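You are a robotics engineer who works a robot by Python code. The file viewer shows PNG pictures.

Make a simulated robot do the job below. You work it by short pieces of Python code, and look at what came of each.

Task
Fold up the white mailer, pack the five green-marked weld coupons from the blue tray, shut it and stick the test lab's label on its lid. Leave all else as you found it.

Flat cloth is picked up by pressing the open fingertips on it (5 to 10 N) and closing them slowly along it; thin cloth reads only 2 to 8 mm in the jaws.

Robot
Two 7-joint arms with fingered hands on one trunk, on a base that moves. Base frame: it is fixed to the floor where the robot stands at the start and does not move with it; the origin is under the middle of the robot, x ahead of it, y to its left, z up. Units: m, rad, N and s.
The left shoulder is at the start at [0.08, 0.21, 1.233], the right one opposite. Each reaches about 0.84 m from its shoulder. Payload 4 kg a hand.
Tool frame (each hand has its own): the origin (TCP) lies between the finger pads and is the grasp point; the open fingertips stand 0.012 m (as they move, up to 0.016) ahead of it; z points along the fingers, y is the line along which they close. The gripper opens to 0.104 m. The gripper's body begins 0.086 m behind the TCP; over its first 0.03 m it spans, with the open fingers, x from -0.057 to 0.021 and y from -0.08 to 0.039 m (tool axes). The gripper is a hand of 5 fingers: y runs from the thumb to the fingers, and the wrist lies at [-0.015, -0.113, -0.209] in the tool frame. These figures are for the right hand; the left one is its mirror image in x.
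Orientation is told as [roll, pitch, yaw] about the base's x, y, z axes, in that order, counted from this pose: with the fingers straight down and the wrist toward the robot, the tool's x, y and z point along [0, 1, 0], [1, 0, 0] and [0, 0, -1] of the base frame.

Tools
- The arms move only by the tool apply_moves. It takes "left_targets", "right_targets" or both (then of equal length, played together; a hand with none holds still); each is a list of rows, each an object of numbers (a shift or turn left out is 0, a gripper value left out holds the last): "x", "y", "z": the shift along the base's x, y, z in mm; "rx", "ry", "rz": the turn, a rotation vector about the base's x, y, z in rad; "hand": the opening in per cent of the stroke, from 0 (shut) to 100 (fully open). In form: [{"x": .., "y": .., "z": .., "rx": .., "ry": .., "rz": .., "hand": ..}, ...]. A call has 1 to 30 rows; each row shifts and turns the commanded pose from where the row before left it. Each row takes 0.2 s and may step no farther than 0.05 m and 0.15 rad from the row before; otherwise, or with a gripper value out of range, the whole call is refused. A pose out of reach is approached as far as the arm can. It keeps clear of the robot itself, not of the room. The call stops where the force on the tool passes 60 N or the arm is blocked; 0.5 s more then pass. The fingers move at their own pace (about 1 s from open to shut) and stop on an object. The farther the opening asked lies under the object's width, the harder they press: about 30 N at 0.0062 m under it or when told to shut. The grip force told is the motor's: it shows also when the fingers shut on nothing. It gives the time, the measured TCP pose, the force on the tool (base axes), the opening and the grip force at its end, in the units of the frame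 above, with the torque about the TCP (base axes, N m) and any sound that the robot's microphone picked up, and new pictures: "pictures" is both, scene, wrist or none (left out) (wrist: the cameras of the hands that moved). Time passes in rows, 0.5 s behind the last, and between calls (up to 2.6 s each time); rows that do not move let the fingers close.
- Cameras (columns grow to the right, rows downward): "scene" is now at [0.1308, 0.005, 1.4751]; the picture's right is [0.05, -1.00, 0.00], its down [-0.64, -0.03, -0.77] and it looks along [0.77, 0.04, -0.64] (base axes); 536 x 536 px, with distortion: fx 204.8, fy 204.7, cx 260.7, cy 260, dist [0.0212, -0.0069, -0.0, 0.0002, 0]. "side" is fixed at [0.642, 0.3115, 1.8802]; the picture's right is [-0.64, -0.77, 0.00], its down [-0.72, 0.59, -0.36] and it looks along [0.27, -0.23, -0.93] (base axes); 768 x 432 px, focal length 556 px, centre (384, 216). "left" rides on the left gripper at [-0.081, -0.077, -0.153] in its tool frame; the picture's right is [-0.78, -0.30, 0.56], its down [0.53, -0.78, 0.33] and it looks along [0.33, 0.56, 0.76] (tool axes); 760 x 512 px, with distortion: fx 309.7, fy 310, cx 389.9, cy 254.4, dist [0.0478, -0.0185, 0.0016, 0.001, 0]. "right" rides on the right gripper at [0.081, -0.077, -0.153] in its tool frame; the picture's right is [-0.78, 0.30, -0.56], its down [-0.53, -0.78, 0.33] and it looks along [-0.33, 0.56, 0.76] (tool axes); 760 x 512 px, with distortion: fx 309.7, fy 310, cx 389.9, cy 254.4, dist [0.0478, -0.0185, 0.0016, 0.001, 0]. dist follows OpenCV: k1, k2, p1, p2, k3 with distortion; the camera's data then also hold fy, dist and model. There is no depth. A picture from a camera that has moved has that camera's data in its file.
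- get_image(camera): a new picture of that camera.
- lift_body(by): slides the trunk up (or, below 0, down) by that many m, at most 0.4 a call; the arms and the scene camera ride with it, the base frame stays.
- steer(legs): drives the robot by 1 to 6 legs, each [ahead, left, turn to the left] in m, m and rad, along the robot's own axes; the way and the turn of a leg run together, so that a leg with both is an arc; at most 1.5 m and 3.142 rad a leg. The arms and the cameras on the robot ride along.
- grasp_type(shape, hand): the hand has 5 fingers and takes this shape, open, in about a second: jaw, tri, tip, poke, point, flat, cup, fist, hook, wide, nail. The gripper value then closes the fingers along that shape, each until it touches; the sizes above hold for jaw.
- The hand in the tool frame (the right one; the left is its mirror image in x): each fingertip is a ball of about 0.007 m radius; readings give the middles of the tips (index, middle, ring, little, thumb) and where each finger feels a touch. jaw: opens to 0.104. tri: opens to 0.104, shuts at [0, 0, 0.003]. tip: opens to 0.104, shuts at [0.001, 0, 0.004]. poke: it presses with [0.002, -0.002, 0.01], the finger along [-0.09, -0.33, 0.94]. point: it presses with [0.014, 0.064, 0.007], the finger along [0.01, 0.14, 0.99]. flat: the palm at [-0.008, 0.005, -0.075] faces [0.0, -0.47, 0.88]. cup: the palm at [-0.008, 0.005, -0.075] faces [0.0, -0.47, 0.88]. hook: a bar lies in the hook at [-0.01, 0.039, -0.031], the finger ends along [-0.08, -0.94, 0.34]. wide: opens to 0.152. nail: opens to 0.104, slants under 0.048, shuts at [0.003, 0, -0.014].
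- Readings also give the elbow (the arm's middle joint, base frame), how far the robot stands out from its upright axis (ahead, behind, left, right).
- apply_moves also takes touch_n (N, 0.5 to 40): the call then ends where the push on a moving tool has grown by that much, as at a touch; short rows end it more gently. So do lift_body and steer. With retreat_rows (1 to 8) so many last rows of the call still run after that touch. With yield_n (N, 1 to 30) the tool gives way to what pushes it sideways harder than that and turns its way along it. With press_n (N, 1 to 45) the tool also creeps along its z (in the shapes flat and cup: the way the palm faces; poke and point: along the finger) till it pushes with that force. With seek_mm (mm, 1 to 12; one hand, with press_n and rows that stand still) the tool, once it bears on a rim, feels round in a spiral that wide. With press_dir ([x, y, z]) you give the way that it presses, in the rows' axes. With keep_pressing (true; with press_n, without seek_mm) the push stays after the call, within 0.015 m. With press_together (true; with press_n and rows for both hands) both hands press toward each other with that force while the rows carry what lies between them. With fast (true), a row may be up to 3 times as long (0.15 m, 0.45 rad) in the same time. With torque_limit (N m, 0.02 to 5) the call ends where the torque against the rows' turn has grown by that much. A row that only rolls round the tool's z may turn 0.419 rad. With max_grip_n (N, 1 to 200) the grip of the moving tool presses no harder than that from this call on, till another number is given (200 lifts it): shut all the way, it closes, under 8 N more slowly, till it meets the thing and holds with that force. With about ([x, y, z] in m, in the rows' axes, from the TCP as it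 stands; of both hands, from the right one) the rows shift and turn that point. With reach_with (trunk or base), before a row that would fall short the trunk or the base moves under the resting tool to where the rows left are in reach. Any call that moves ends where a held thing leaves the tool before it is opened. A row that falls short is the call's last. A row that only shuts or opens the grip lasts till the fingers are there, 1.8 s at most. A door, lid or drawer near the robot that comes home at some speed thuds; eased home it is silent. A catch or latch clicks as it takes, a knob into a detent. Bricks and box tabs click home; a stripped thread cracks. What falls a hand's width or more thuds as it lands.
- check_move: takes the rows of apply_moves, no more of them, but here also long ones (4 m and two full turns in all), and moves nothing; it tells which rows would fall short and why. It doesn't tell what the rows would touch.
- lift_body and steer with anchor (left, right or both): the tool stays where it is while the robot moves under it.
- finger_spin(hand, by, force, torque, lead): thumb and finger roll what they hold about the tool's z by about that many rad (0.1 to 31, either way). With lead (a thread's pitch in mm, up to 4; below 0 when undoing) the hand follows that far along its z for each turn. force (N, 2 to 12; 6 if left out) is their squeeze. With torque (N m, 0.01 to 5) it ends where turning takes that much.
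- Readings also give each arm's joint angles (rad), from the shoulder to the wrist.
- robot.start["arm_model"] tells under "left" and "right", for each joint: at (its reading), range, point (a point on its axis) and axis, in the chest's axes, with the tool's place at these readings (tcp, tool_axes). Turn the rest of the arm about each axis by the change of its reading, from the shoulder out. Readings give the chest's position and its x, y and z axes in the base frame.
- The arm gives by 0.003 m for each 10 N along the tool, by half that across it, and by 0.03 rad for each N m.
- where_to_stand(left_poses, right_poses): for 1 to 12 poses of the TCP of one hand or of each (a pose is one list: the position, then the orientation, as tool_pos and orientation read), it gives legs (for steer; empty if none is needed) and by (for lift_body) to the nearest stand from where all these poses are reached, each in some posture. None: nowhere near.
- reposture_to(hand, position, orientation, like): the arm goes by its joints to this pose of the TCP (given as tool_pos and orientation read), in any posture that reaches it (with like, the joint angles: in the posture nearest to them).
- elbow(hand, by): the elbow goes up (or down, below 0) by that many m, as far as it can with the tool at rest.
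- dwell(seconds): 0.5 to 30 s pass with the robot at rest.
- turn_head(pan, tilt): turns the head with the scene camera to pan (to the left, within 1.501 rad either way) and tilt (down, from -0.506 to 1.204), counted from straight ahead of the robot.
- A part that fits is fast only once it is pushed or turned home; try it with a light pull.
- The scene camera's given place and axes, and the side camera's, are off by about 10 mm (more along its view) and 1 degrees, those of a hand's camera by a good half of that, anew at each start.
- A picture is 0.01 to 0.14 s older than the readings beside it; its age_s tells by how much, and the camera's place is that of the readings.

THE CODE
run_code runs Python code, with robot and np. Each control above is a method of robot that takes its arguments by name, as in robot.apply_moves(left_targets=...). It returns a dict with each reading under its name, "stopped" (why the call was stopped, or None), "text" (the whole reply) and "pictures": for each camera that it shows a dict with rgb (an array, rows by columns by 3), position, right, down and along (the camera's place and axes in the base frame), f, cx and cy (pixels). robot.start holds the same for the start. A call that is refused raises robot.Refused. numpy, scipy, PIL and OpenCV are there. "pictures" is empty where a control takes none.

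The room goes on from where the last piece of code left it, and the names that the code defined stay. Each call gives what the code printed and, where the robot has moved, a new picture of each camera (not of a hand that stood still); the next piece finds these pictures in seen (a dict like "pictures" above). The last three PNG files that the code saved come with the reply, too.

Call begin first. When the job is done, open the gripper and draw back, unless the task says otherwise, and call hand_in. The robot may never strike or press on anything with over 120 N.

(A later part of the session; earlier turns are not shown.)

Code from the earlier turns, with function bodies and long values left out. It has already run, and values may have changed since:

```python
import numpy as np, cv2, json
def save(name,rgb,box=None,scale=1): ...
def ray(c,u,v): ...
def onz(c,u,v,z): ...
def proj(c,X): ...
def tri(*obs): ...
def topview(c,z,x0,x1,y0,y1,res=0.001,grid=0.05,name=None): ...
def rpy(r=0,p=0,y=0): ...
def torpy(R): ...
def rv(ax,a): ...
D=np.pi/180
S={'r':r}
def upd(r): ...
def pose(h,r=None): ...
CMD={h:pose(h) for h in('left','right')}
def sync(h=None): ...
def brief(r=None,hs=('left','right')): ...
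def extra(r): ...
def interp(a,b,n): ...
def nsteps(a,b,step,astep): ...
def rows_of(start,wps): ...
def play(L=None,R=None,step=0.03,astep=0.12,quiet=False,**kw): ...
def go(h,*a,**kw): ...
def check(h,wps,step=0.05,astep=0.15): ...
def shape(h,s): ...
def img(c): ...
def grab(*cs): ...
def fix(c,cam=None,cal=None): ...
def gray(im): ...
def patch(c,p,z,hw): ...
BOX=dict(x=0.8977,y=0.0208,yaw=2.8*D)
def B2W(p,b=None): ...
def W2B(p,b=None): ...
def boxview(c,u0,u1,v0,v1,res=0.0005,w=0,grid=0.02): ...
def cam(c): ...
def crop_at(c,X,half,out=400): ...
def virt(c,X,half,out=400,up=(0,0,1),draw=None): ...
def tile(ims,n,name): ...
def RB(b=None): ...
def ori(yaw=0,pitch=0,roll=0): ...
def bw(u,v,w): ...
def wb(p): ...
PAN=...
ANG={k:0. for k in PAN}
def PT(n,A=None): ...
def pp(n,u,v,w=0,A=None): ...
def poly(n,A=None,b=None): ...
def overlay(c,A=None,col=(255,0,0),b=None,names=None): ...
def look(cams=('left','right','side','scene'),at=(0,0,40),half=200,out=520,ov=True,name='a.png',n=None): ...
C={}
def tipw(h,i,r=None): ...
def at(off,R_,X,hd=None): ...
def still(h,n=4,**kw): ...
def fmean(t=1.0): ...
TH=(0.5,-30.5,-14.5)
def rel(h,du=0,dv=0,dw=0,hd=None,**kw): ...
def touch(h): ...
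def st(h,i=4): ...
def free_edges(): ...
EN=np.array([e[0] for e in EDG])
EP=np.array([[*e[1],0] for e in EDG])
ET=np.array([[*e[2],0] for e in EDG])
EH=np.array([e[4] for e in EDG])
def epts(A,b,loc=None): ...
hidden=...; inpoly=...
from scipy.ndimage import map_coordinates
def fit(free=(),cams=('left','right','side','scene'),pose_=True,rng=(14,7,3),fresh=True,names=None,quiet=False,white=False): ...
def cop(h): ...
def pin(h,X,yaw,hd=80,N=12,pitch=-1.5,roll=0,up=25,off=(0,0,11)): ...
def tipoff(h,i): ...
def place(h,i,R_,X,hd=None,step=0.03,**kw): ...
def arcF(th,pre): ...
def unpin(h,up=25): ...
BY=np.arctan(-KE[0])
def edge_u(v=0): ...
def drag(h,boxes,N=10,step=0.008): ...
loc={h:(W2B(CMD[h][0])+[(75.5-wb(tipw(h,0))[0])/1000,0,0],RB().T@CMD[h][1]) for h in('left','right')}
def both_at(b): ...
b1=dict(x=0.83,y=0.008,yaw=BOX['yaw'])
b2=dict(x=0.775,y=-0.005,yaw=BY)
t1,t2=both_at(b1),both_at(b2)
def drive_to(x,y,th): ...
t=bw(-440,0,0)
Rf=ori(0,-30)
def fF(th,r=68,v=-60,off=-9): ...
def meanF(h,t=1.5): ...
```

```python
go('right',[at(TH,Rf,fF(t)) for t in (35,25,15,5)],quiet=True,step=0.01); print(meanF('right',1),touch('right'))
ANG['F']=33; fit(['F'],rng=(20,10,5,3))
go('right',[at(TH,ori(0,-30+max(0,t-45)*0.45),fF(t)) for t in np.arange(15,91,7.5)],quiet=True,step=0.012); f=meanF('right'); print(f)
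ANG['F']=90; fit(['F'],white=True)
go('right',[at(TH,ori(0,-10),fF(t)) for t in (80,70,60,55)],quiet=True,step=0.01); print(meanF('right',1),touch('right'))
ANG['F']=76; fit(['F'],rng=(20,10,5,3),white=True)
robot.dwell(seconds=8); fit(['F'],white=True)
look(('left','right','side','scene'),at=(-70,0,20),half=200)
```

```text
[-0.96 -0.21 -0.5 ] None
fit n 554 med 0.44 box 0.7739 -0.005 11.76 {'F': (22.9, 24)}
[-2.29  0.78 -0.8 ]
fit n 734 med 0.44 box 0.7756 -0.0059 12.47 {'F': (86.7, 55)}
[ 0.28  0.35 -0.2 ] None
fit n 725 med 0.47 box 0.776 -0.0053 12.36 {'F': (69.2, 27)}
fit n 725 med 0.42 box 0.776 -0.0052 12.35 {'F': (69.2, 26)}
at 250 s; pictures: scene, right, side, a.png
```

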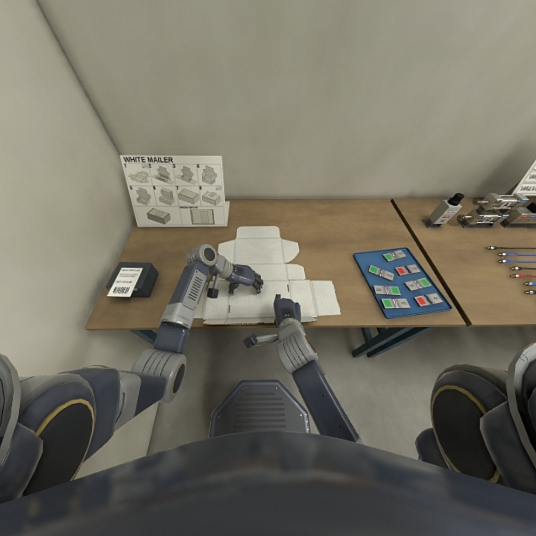

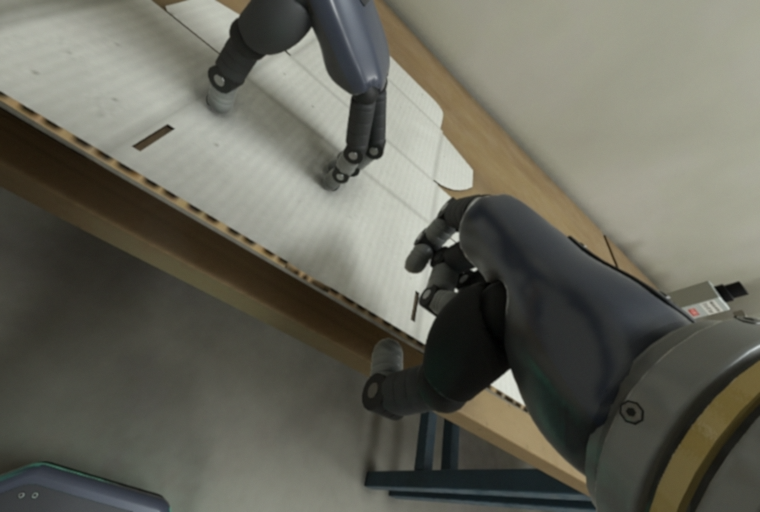

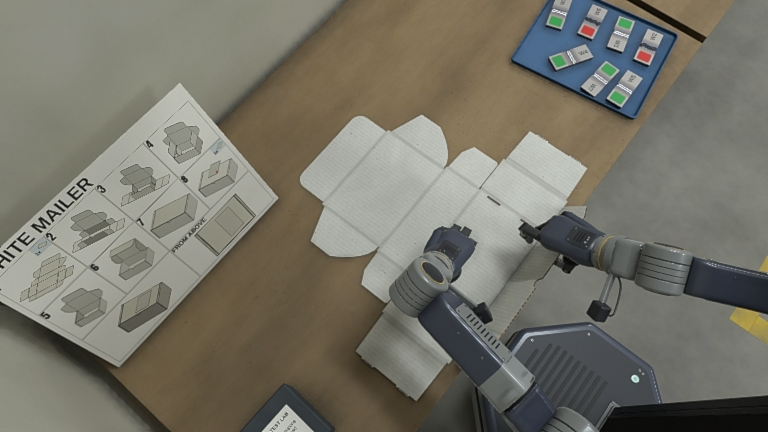

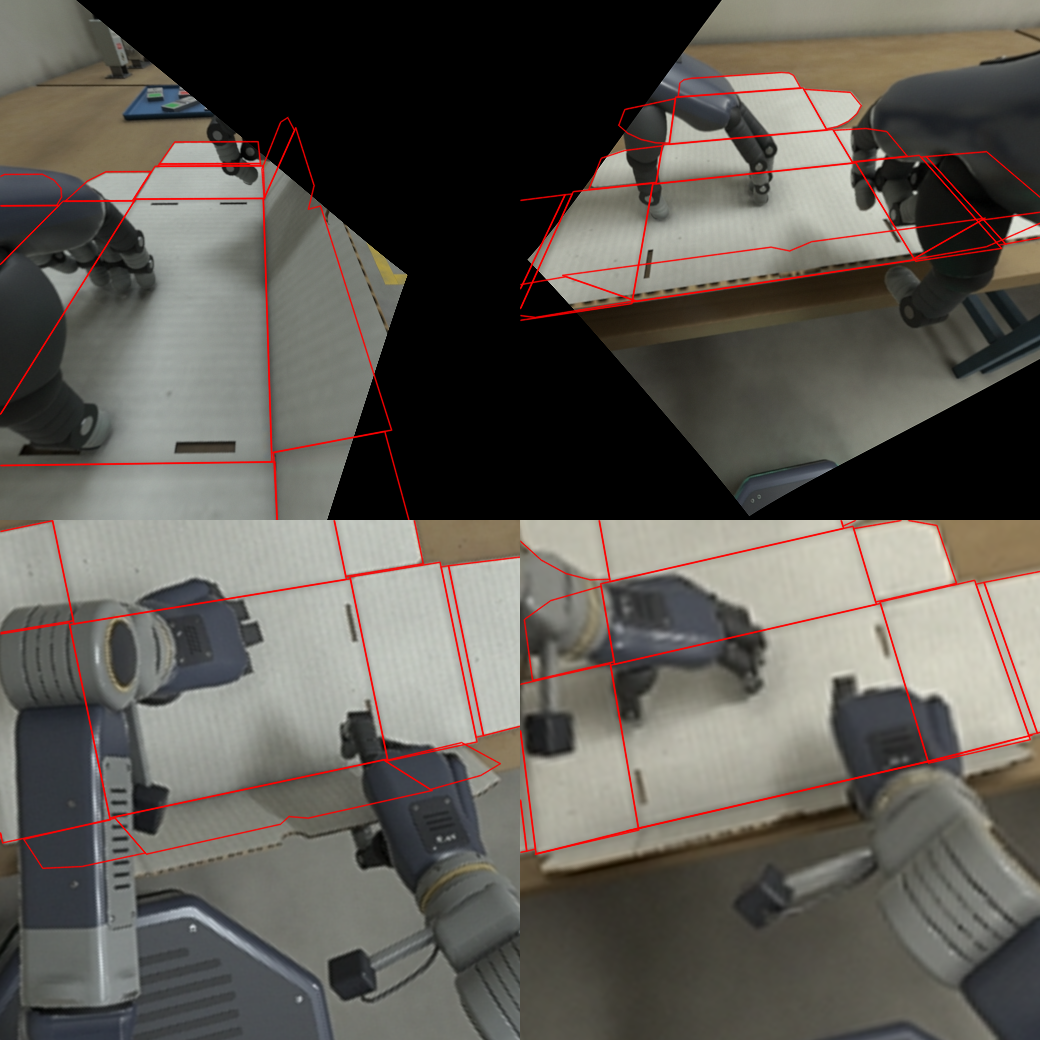

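```python
def kids(n):
    out=[n]
    for m in PAN:
        if PAN[m][0]==n: out+=kids(m)
    return out
GR={}
def grads(cn):
    c=C[cn]
    if GR.get(cn,(None,))[0] is not c:
        im=cv2.GaussianBlur(c['rgb'].astype(np.float32),(0,0),0.8); g=np.log(im[...,2]+8)
        bright=cv2.dilate((( im[...,2]>80)&(abs(im[...,0]-im[...,2])<0.2*im[...,0])).astype(np.uint8),np.ones((5,5),np.uint8)).astype(np.float32)
        GR[cn]=(c,cv2.Sobel(g,cv2.CV_32F,1,0)/8*bright,cv2.Sobel(g,cv2.CV_32F,0,1)/8*bright)
    return GR[cn][1:]
def score(A,names,cams,b=None):
    b=b or BOX; X=epts(A,b); XT=epts(A,b,EP+ET); m=np.isin(EN,names)&~EH; X=X[m];XT=XT[m]; tot=0
    for cn in cams:
        c=C[cn]; gx,gy=grads(cn); d=X-c['position']; ok=(d@c['along']/np.linalg.norm(d,axis=1)>0.5)&~hidden(c,X,A,b)
        uv=proj(c,X); t=proj(c,XT)-uv; t/=np.linalg.norm(t,axis=1)[:,None]+1e-9
        best=0
        for o in(-1,0,1):
            q=uv+o*np.c_[t[:,1],-t[:,0]]*0.8
            a=map_coordinates(gx,[q[:,1],q[:,0]],order=1); bb=map_coordinates(gy,[q[:,1],q[:,0]],order=1)
            best=np.maximum(best,(abs(a*t[:,1]-bb*t[:,0])-1.5*abs(a*t[:,0]+bb*t[:,1]))*(1-0.1*abs(o)))
        tot+=np.sum(np.minimum(best,0.06)*ok)/0.06
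    return tot
def scan(n,lo,hi,cams=('left','right','side','scene'),names=None,step=1.0,quiet=False):
    a=np.arange(lo,hi+.1,step); s=np.array([score({**ANG,n:x},names or kids(n),cams) for x in a])
    ANG[n]=float(a[s.argmax()])
    pk=[i for i in range(len(a)) if s[i]>=s[max(0,i-3):i+4].max()]; pk=sorted(pk,key=lambda i:-s[i])[:3]
    if not quiet: print('scan',n,[(float(a[i]),int(s[i])) for i in pk])
def snap(cams=('left','right','side','scene')):
    for c in cams: C[c]=cam(c)
ANG.update(eFL=0,eFR=0)
scan('F',30,100); print(wb(tipw('right',4)))
```

```text
scan F [(60.0, 128), (71.0, 80), (92.0, 72)]
[-121.8654  -60.9471   51.9344]
at 250 s; pictures: none, as the robot has not moved
```

```python
def hand_spheres(h,tips=None):
    m=np.array([1,1,1.]) if h=='right' else np.array([-1,1,1.])
    T=np.array(tips if tips is not None else S['r'][h+'_fingertips'])*1000*m; out=[]
    M=np.array([(8,33,-80),(-11,36,-78),(-29,33,-80),(-46,27,-85),(3,-25,-98)],float); nm=['idx','mid','ring','lit','thb']
    for i in range(5):
        a,b=M[i],T[i]; d=np.linalg.norm(b-a); L=(88,92,88,72,108)[i]; e=(b-a)/d
        nn=np.array([0,e[2],-e[1]])*(1 if i<4 else -1); nn/=np.linalg.norm(nn); bul=np.sqrt(max(L*L-d*d,0))/2*0.85
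        k=(a+b)/2+nn*bul
        for t in(0,.33,.66,1): out.append((nm[i],a+(k-a)*t,(12-2.5*t) if i<4 else 19-6*t))
        for t in(.33,.66): out.append((nm[i],k+(b-k)*t+nn*bul*0.2,9))
        out.append((nm[i]+'T',b,7.5))
    for x in(-42,-17,8):
        for t in np.linspace(0,1,4): out.append(('palm',np.array([x*(0.6+0.4*t)-5*(1-t),-36+58*t,-112+28*t]),16))
    for t,r_ in((0,30),(.35,34),(.7,42)): out.append(('wrist',np.array([-15,-48-65*t,-122-87*t]),r_))
    for x in(-40,10): out.append(('wrist',np.array([x,-113,-209.]),46))
    out.append(('cam',np.array([84,-82,-160.]),27)); out.append(('cam',np.array([45,-75,-158.]),14))
    return [o[0] for o in out],np.array([o[1]*m for o in out]),np.array([o[2] for o in out])
def seg_d(P_,a,b):
    t=np.clip((P_-a)@(b-a)/((b-a)@(b-a)),0,1); return np.linalg.norm(P_-a-t[:,None]*(b-a),axis=1)
def clear(h,ps,A=None,other=None,tips=None,lim=12,G=None,show=True,skip=()):
    nm,Ps,rs=hand_spheres(h,tips); X=wb(ps[0]+(Ps/1000)@ps[1].T); A={**ANG,**(A or {})}; res={}
    def add(n,d):
        for i in np.where(d<lim)[0]:
            k=(nm[i],n)
            if nm[i] not in skip: res[k]=min(res.get(k,99),int(round(d[i])))
    add('table',X[:,2]+2-rs+np.where(X[:,0]<edge_u()-rs,999,0))
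    Xg=X if G is None else (X-G[1])@G[0]
    for n in PAN:
        Rm,t=PT(n,A); Q=(Xg-t)@Rm; pl=np.array(PAN[n][3],float)
        de=np.min([seg_d(Q[:,:2],pl[i],pl[(i+1)%len(pl)]) for i in range(len(pl))],0)*~inpoly(pl,Q[:,:2])
        add(n,np.hypot(de,Q[:,2]+1)-1-rs)
    if other is not None:
        oh='left' if h=='right' else 'right'; n2,P2,r2=hand_spheres(oh,other[2] if len(other)>2 and np.ndim(other[2]) else None); X2=wb(other[0]+(P2/1000)@other[1].T)
        add('OTHER',(np.linalg.norm(X[:,None]-X2[None],axis=2)-r2[None]).min(1)-rs)
    s=' '.join(f'{a}-{b}:{v}' for (a,b),v in sorted(res.items(),key=lambda kv:kv[1]))
    if show: print(h[0].upper(),'clear:',s)
    return res
def baselift(a):
    Rm=rv((0,1,0),a*D); h=np.array([74.5,0,0]); return Rm,h-Rm@h
pl_=at((0,0,11),ori(-88,-0.8),(122,100,0))
for a in(30,45,50): clear('left',pl_,{'B':a,'F':60},G=baselift(a),lim=30,skip=('idxT','midT','ringT','thbT','litT','idx','mid','ring','lit'))
check('left',pl_)
place('right',4,ori(0,-20),(-165,-60,60)); rel('right',0,20,70,quiet=True)
shape('right','jaw'); sync()
unpin('left',30); pin('left',(122,100),-88,N=18,pitch=-0.8,up=30)
fit([],names=[n for n in PAN if n not in kids('F')]); scan('F',45,80); print(S['r']['left_elbow'],wb(S['r']['left_elbow']))
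```

```text
L clear: thb-eBL:18 thb-table:20
L clear: thb-eBL:18 thb-table:20 cam-eFL:22
L clear: cam-eFL:7 thb-eBL:18 thb-table:20
left every row is in reach
left fingertips at the last pose, as now bent (base frame): [[0.879, 0.071, 0.852], [0.896, 0.078, 0.853], [0.912, 0.078, 0.856], [0.927, 0.081, 0.871], [0.86, 0.166, 0.852]]
pin left [121.3  99.2  10. ] [-2.2, -0.3, 17.4] cop -18 [False, True, False, False, True] [0.079, 0.759, -0.18, 0.648, 0.792, -1.381, -1.618]
fit n 543 med 0.12 box 0.776 -0.0056 12.47 {}
scan F [(60.0, 139), (70.0, 78)]
[0.5626, 0.1839, 1.1011] [-167.4516  231.1487  248.1   ]
at 261 s; pictures: scene, right, left, side
```

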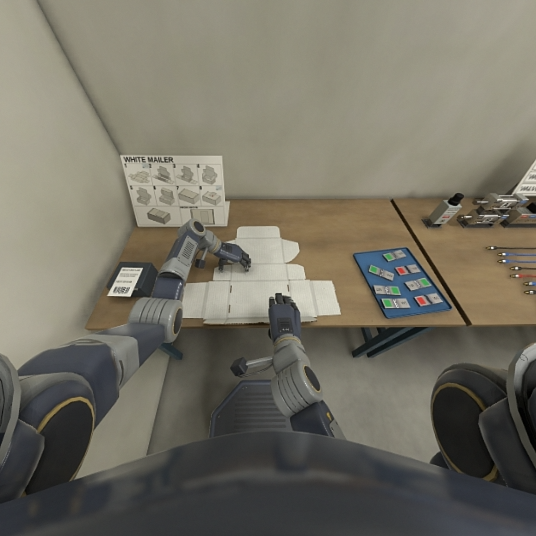

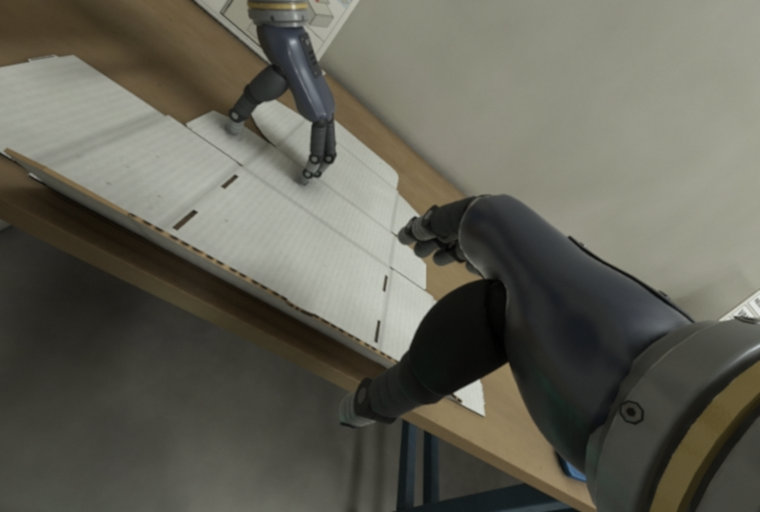

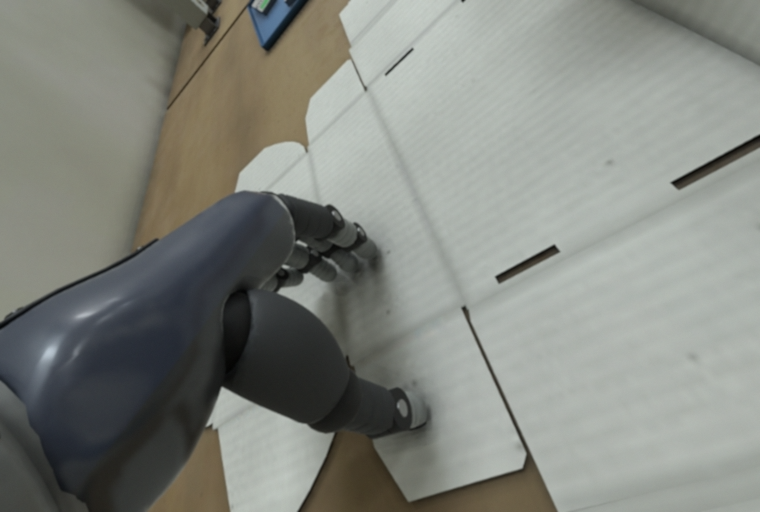

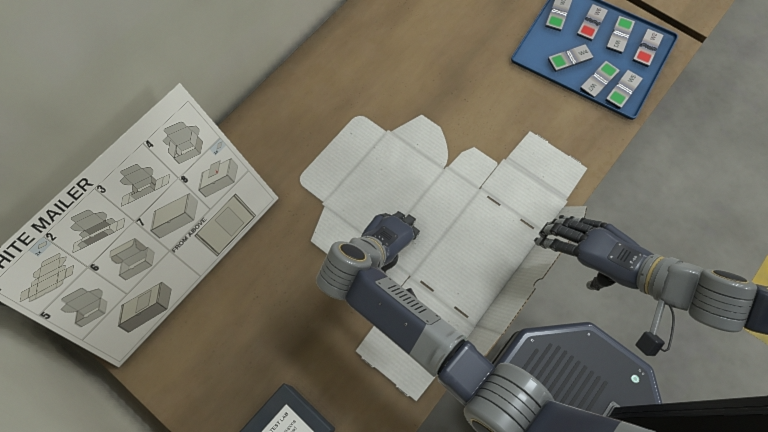

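```python
pl_=at((0,0,11),ori(-105,-0.8),(112,95,0)); check('left',pl_)
for a in(45,52): clear('left',pl_,{'B':a,'F':60},G=baselift(a),lim=30,skip=('idxT','midT','ringT','thbT','litT','idx','mid','ring','lit'))
unpin('left',14); pin('left',(112,95),-105,N=18,pitch=-0.6,up=14)
def gripF(r_=62,v=-35,th=None): 
    th=ANG['F'] if th is None else th
    return at((0,0,0),ori(0,th-90),pp('F',-74.5-r_,v,-1,{'F':th}))
go('right',[(*gripF(130)[:2],40),(*gripF(62)[:2],40)],quiet=True); sync('right'); go('right',gripF(62),quiet=True)
go('right',[(*CMD['right'],0)]*2,max_grip_n=12); print(S['r']['right_fingertips'])
snap(); scan('F',45,80)
```

```text
left every row is in reach
left fingertips at the last pose, as now bent (base frame): [[0.856, 0.064, 0.852], [0.873, 0.063, 0.852], [0.89, 0.062, 0.856], [0.905, 0.061, 0.871], [0.866, 0.162, 0.852]]
L clear: thb-eBL:17 thb-table:19
L clear: thb-eBL:17 thb-table:19 cam-eFL:22
pin left [112.3  94.4  12.3] [-2.9, 1.3, 19.8] cop 9 [False, True, False, False, True] [0.04, 0.885, -0.215, 0.436, 0.819, -1.48, -1.89]
R p [ 0.6802 -0.0616  0.9067] o [  0.  -30.3  12.8] F [0.0, 0.3, -0.8] w 0.0 g 12.2
  | left_mean force: [-3.01, 1.01, 18.31]
  | left_still pressing with: 18
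  | left_touch: [-, [0.0077, 0.0505, 0.0117], -, -, [-0.0039, -0.0557, 0.0104]]
  | right_mean force: [0.04, 0.06, -0.11]
  | right_touch: [[0.0057, -0.0022, 0.0042], [-0.011, -0.0019, 0.0038], [-0.0285, -0.0024, 0.0011], [-0.043, -0.0038, -0.0117], [-0.0003, -0.0052, 0.0018]]
  | right joints allow a turn about the tool's z of: [0.698, -0.175]
[[0.0058, 0.0033, 0.0042], [-0.0104, 0.0027, 0.0034], [-0.0277, 0.0022, 0.0009], [-0.0429, 0.002, -0.0114], [-0.0001, -0.0114, 0.0035]]
scan F [(58.0, 136), (70.0, 89)]
at 274 s; pictures: scene, right, left, side
```

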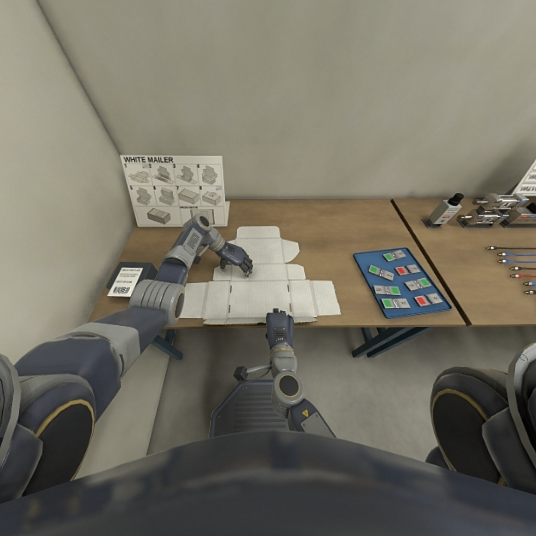

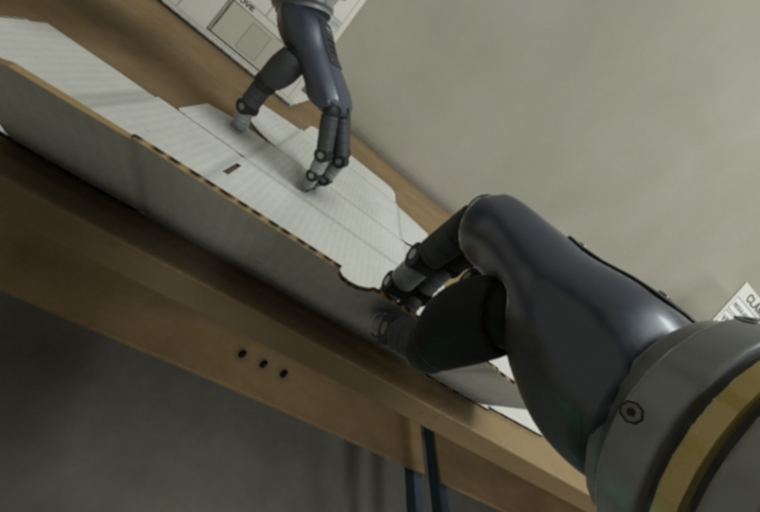

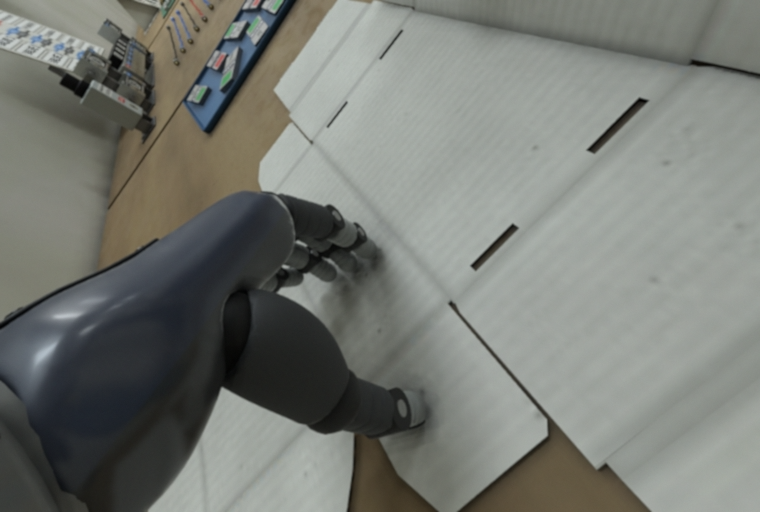

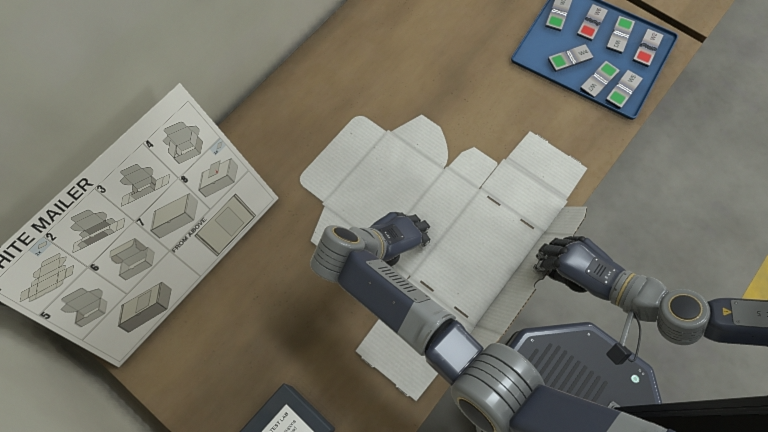

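```python
def about(ps,axis_b,pt_b,ang):
    Rm=rv(RB()@np.array(axis_b,float),ang*D); c=bw(*pt_b); return (c+Rm@(ps[0]-c),Rm@ps[1])
sync('right'); g0=CMD['right']
check('right',[about(g0,(0,1,0),(74.5,0,-1),a) for a in(15,30,45,52)])
for a0,a1 in((0,15),(15,35),(35,52)):
    go('right',[about(g0,(0,1,0),(74.5,0,-1),a) for a in np.linspace(a0,a1,8)[1:]],quiet=True)
    print(a1,fmean(0.8),S['r']['stopped'])
look(ov=False,at=(40,0,60),half=280)
```

```text
right every row is in reach
right fingertips at the last pose, as now bent (base frame): [[0.79, -0.032, 1.023], [0.794, -0.048, 1.024], [0.798, -0.065, 1.026], [0.806, -0.079, 1.038], [0.779, -0.041, 1.029]]
15 {'left': array([-3.71, -0.1 , 19.1 ]), 'right': array([ 0.85,  0.12, -2.4 ])} None
35 {'left': array([-1.92,  1.96, 16.  ]), 'right': array([-1.06, -2.02, -2.3 ])} None
52 {'left': array([-2.31,  1.13, 17.  ]), 'right': array([-1.43,  0.01, -1.8 ])} None
at 282 s; pictures: scene, right, side, a.png
```

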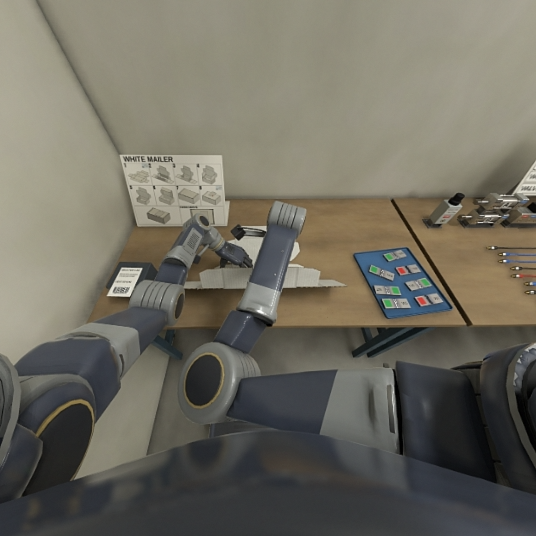

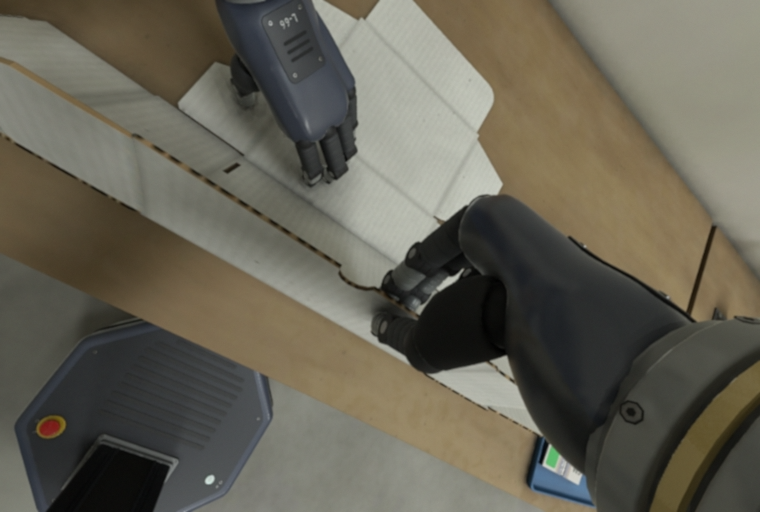

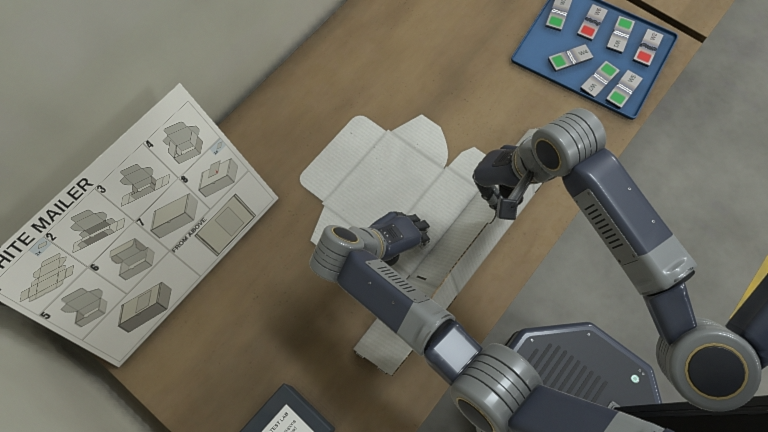

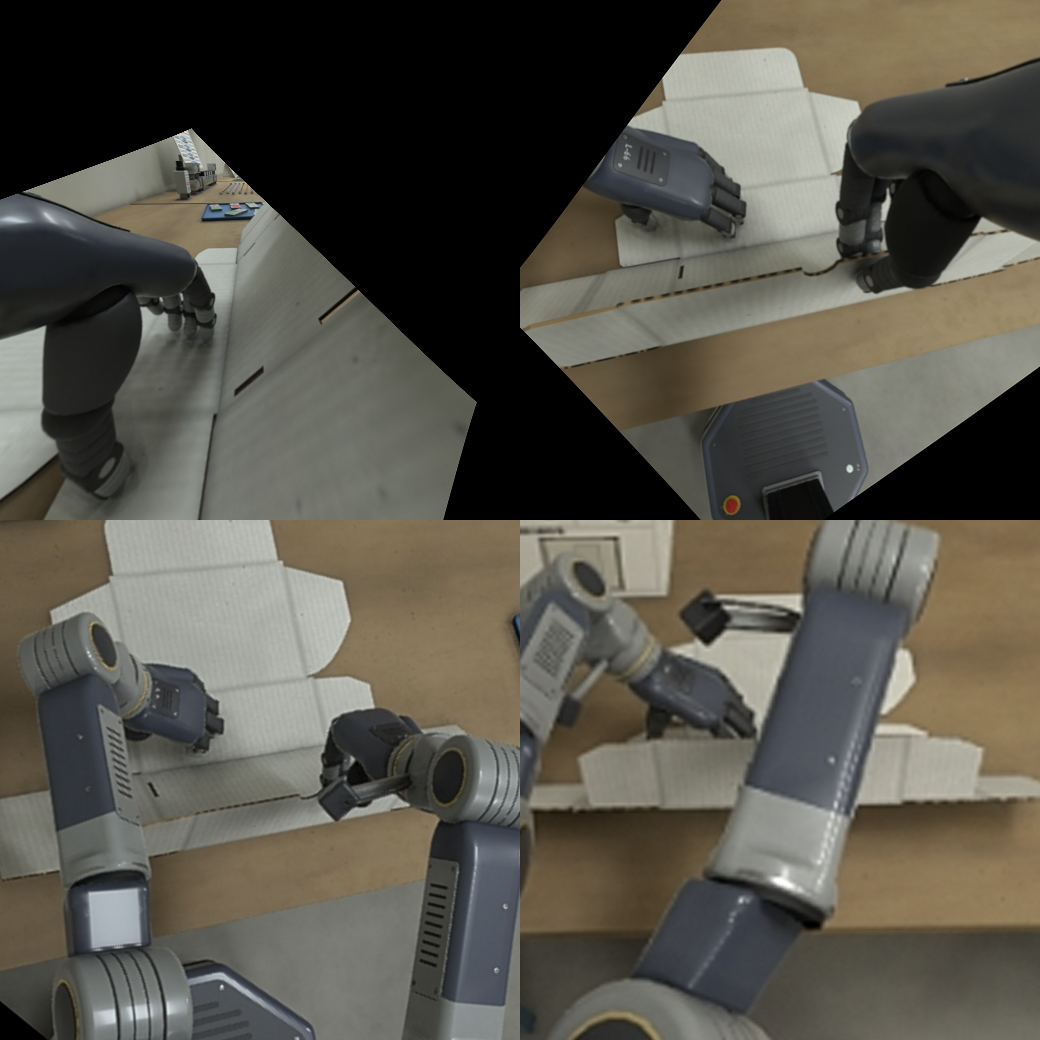

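```python
go('right',[about(g0,(0,1,0),(74.5,0,-1),a) for a in np.linspace(52,28,8)[1:]],quiet=True); print(fmean(0.8))
unpin('left',40)
go('left',[at((0,0,11),ori(-90,0),(90,200,100)),at((0,0,11),ori(-70,0),(20,260,130))],quiet=True)
go('right',[about(g0,(0,1,0),(74.5,0,-1),a) for a in np.linspace(28,0,10)[1:]],quiet=True); print(fmean(0.8))
go('right',[(*CMD['right'],45)]*2,quiet=True)
go('right',gripF(140),quiet=True)
ANG['F']=60; snap(); scan('B',5,50); fit(['B','lid','F'],fresh=False); print(S['r']['right_elbow'])
look(at=(60,0,60),half=280)
```

```text
{'left': array([-0.46,  2.56, 19.5 ]), 'right': array([-0.15, -1.61, -0.1 ])}
{'left': array([ 0.03, -0.31,  0.  ]), 'right': array([ 0.55,  0.18, -0.1 ])}
scan B [(5.0, 154), (18.0, 120), (50.0, 96)]
fit n 498 med 0.24 box 0.7849 -0.01 9.33 {'B': (1.6, 1), 'lid': (-2.0, 16), 'F': (370.8, 1)}
[0.2161, -0.3096, 1.1692]
at 296 s; pictures: scene, right, left, side, a.png
```

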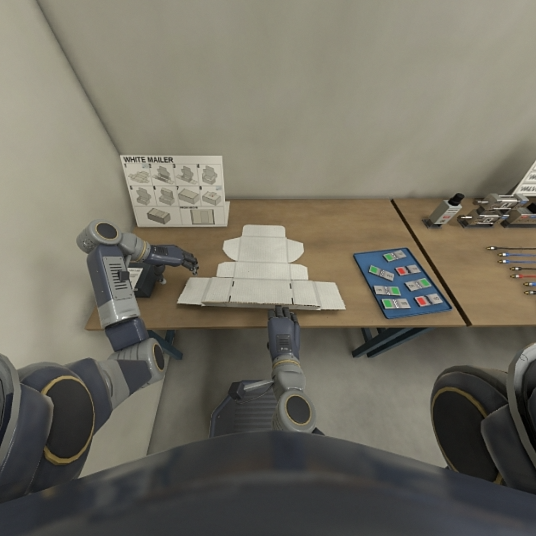

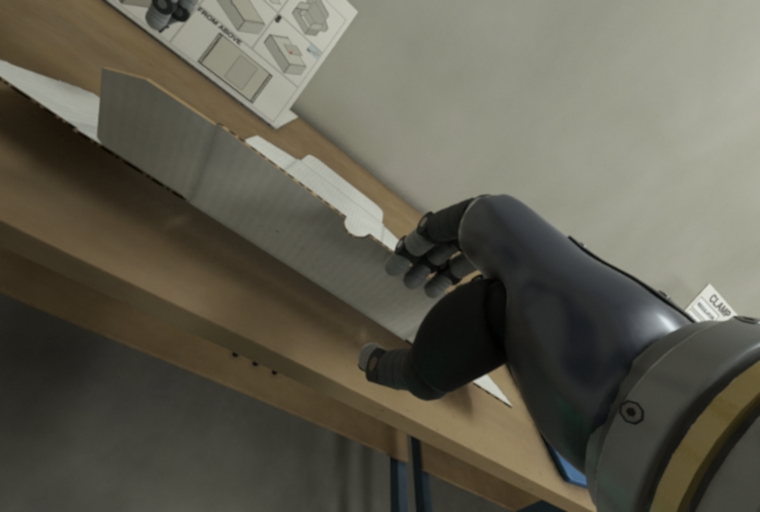

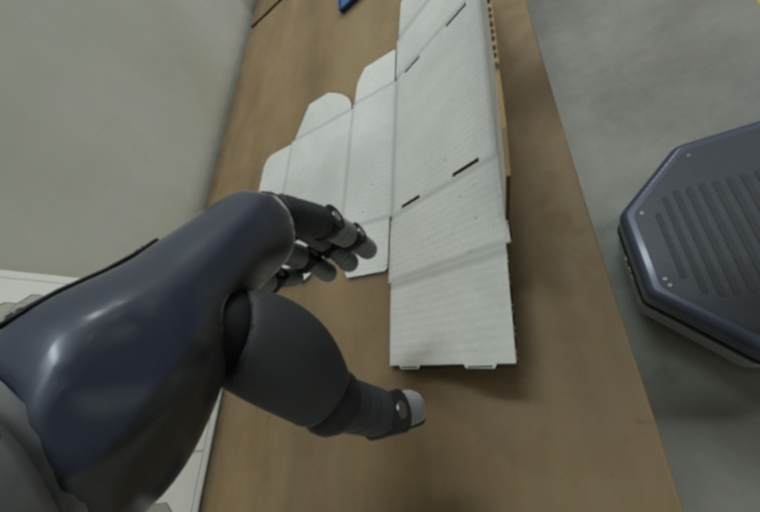

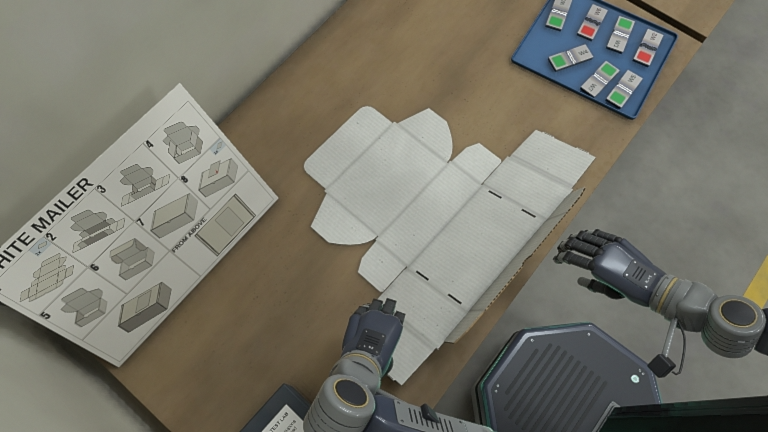

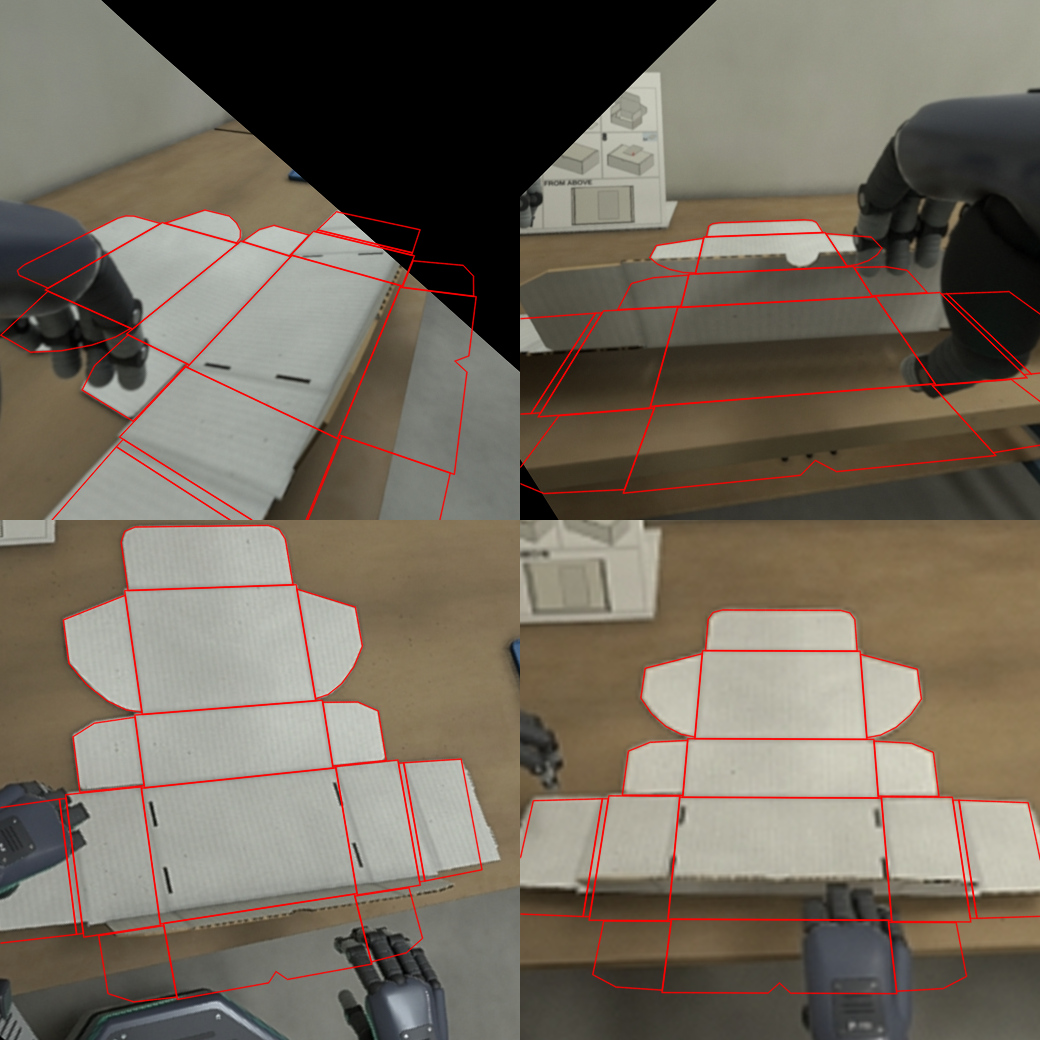

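```python
ANG.update(F=60,B=28,lid=0,tilt=28)
def PT(n,A=None):
    A=A or ANG; par,h,ax,_=PAN[n]
    if par is None: return baselift(A.get('tilt',0))
    Rp,tp=PT(par,A); Rl=rv(ax,A[n]*D); h=np.array([*h,0.]); return Rp@Rl,Rp@(h-Rl@h)+tp
s=[(score({**ANG,'tilt':a,'B':a},['oL','iL','oR','iR'],('left','side','scene')),a) for a in range(15,40)]; print(max(s)); ANG['tilt']=ANG['B']=max(s)[1]
Rp=ori(-85,-0.8)
go('left',[at((0,0,11),Rp,(12,200,130),80),at((0,0,11),Rp,(12,55,90),80),at((0,0,11),Rp,(10,55,45),80)],quiet=True); sync('left')
go('left',[at((0,0,11),Rp,(5,55,25),80),at((0,0,11),Rp,(2,55,6),80)],quiet=True,step=0.005)
go('left',at((0,0,11),Rp,(2,55,-8)),touch_n=3,step=0.003,quiet=True)
still('left',5,press_n=20,keep_pressing=True); print(cop('left'))
ANG['tilt']=0
SIDES=['oL','iL','oR','iR']
fit([],names=SIDES,rng=(20,10,5,3)); scan('B',10,45); scan('F',45,80); fit(['B','lid'],fresh=False,rng=(5,3))
look(at=(60,0,60),half=280)
```

```text
(np.float64(291.4436295216129), 21)
L p [0.777  0.0432 0.8638] o [  0.5  -0.9 -75.7] F [-1.9, -1.5, 21.4] w 0.0842 g 0.0
  | left_mean force: [-1.44, -0.3, 15.92]
  | left_still pressing with: 20
  | left_touch: [-, [0.0081, 0.048, 0.0114], -, -, [-0.0038, -0.0563, 0.0096]]
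  | right_mean force: [-0.09, -0.05, 0.15]
  | left joints allow a turn about the tool's z of: [1.92, -4.014]
-15.39084052380995
fit n 231 med 0.03 box 0.7847 -0.0088 8.92 {}
scan B [(19.0, 425), (43.0, 167)]
scan F [(57.0, 177), (68.0, 77), (45.0, 64)]
fit n 603 med 0.01 box 0.7847 -0.0089 8.92 {'B': (18.9, 1), 'lid': (-0.6, 5)}
at 304 s; pictures: scene, left, side, a.png
```

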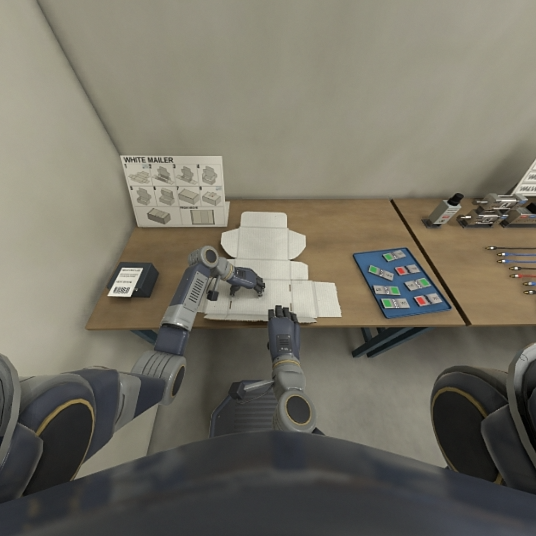

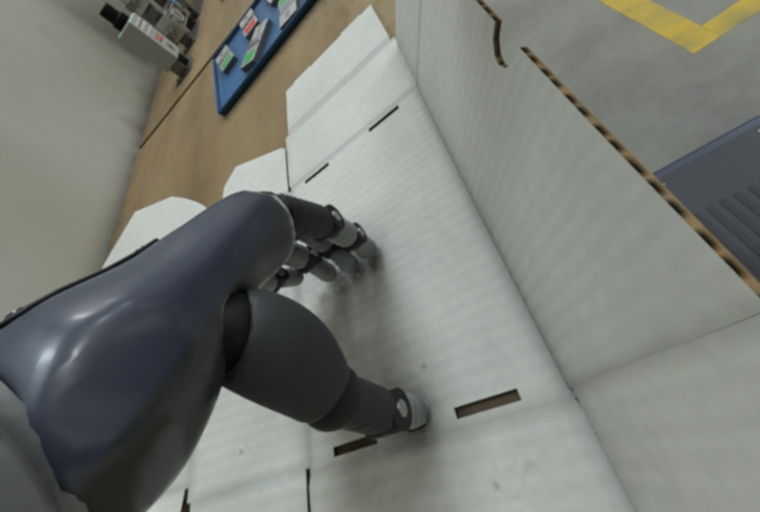

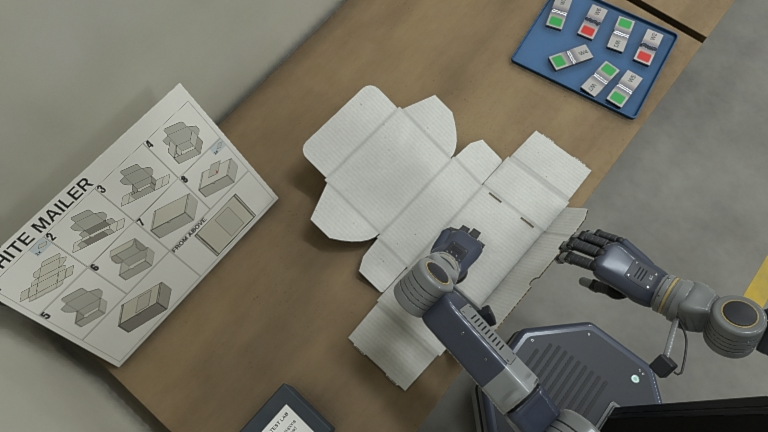

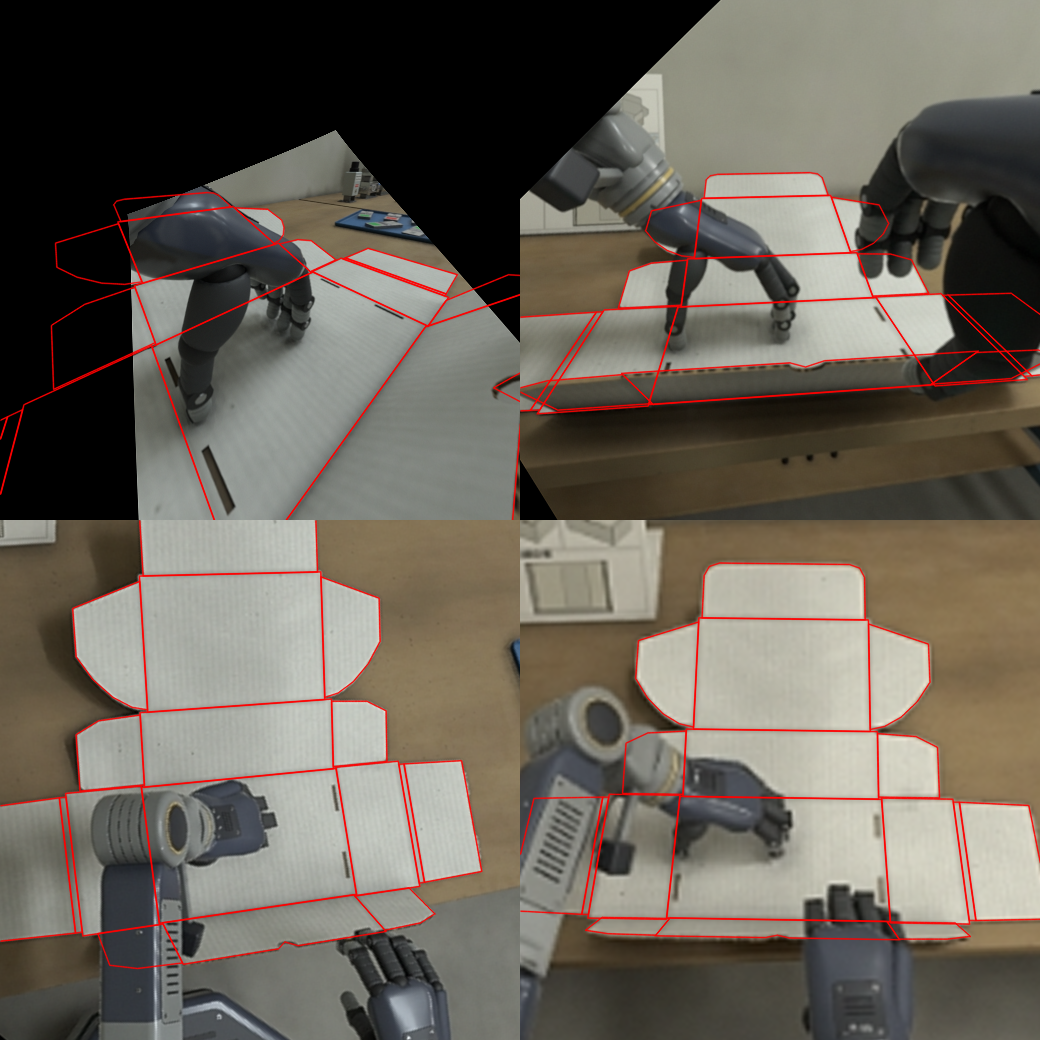

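```python
ANG['lid']=0
shape('right','nail'); go('right',[(*CMD['right'],45)]*2,quiet=True); sync()
def pF(t,v=-65): return at(TH,ori(0,np.interp(t,[50,90,125],[-25,-10,0])),fF(t,v=v))
for t in(50,90,110,124): clear('right',pF(t),{'F':t},other=pose('left'),lim=20); 
clear('left',pose('left'),{'F':124},lim=20,skip=('idxT','midT','ringT','thbT','litT','idx','mid','ring','lit'))
go('right',[pF(40),pF(52)],quiet=True); sync('right')
go('right',[pF(t) for t in np.arange(56,123,6)],quiet=True,step=0.012); print(fmean(1))
fit([],names=SIDES); scan('F',105,135)
go('right',[pF(t) for t in (112,100,88,76,68)],quiet=True,step=0.015)
snap(); scan('F',70,110)
```

```text
R clear: thbT-F:0 thb-F:9 midT-F:19
R clear: thbT-F:0 midT-F:16 thb-F:16
R clear: thbT-F:0 midT-F:17 thb-F:18
R clear: thbT-F:0 midT-F:19 thb-F:19
L clear: thb-F:10 thb-eFL:15 thb-base:17 thb-table:19 palm-F:19 thb-oL:20
{'left': array([-1.98,  0.31, 19.2 ]), 'right': array([-3.39,  0.33, -0.7 ])}
fit n 206 med 0.34 box 0.7863 -0.0093 9.32 {}
scan F [(119.0, 146), (132.0, 63), (105.0, 63)]
scan F [(82.0, 125), (107.0, 80), (91.0, 70)]
at 315 s; pictures: scene, right, side
```

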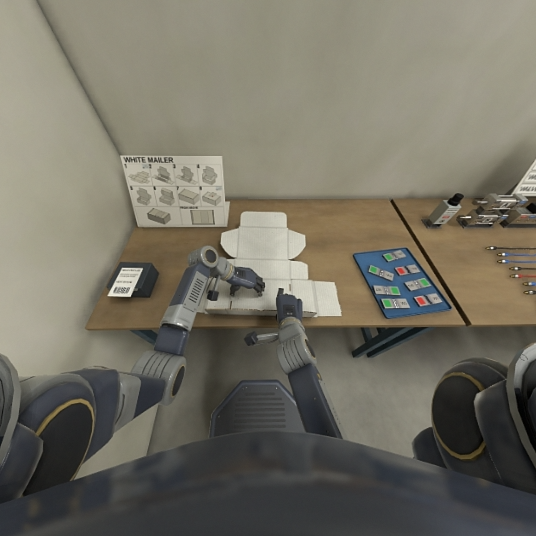

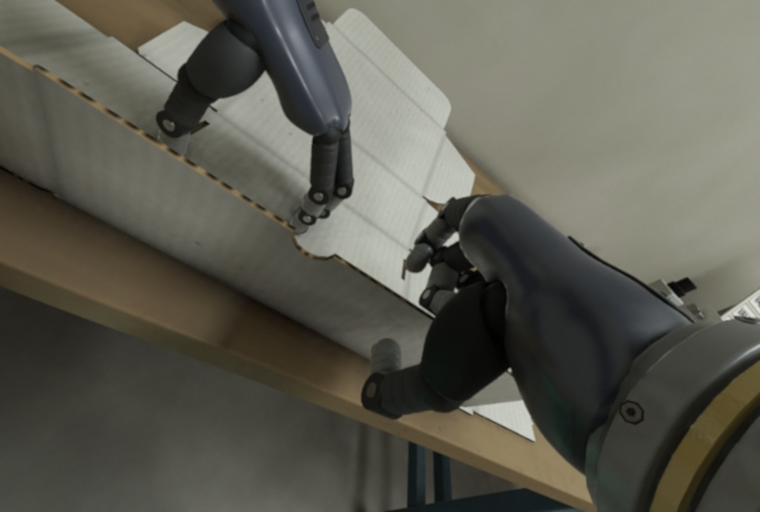

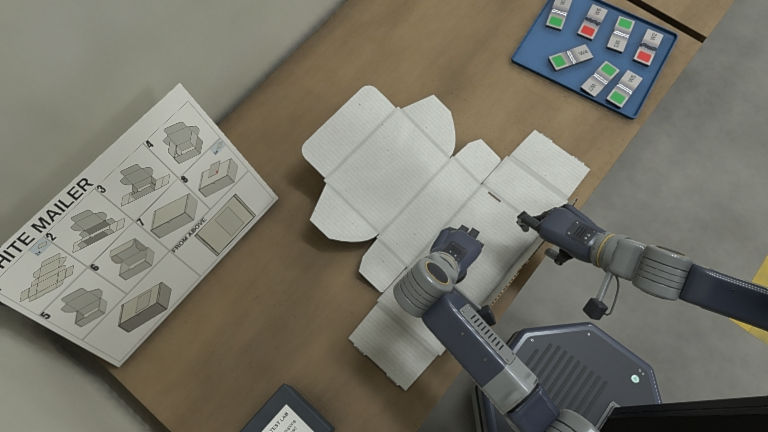

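```python
go('right',[pF(t) for t in np.r_[np.arange(76,125,8),128,131,133]],quiet=True,step=0.012); print(fmean(1))
fit([],names=SIDES); scan('F',115,140); print(fmean(4))
go('right',[pF(t) for t in (122,112,100,88,76)],quiet=True,step=0.015)
snap(); scan('F',75,110); robot.dwell(seconds=10); snap(); scan('F',75,110)
```

```text
{'left': array([-1.05,  0.98, 18.9 ]), 'right': array([-3.9 ,  0.34,  1.3 ])}
fit n 202 med 0.45 box 0.7862 -0.0092 9.41 {}
scan F [(132.0, 117)]
{'left': array([-0.58, -0.41, 18.4 ]), 'right': array([-3.29,  0.95,  0.8 ])}
scan F [(104.0, 156), (91.0, 68), (75.0, 64)]
scan F [(104.0, 150), (89.0, 68), (75.0, 61)]
at 334 s; pictures: scene, right, side
```

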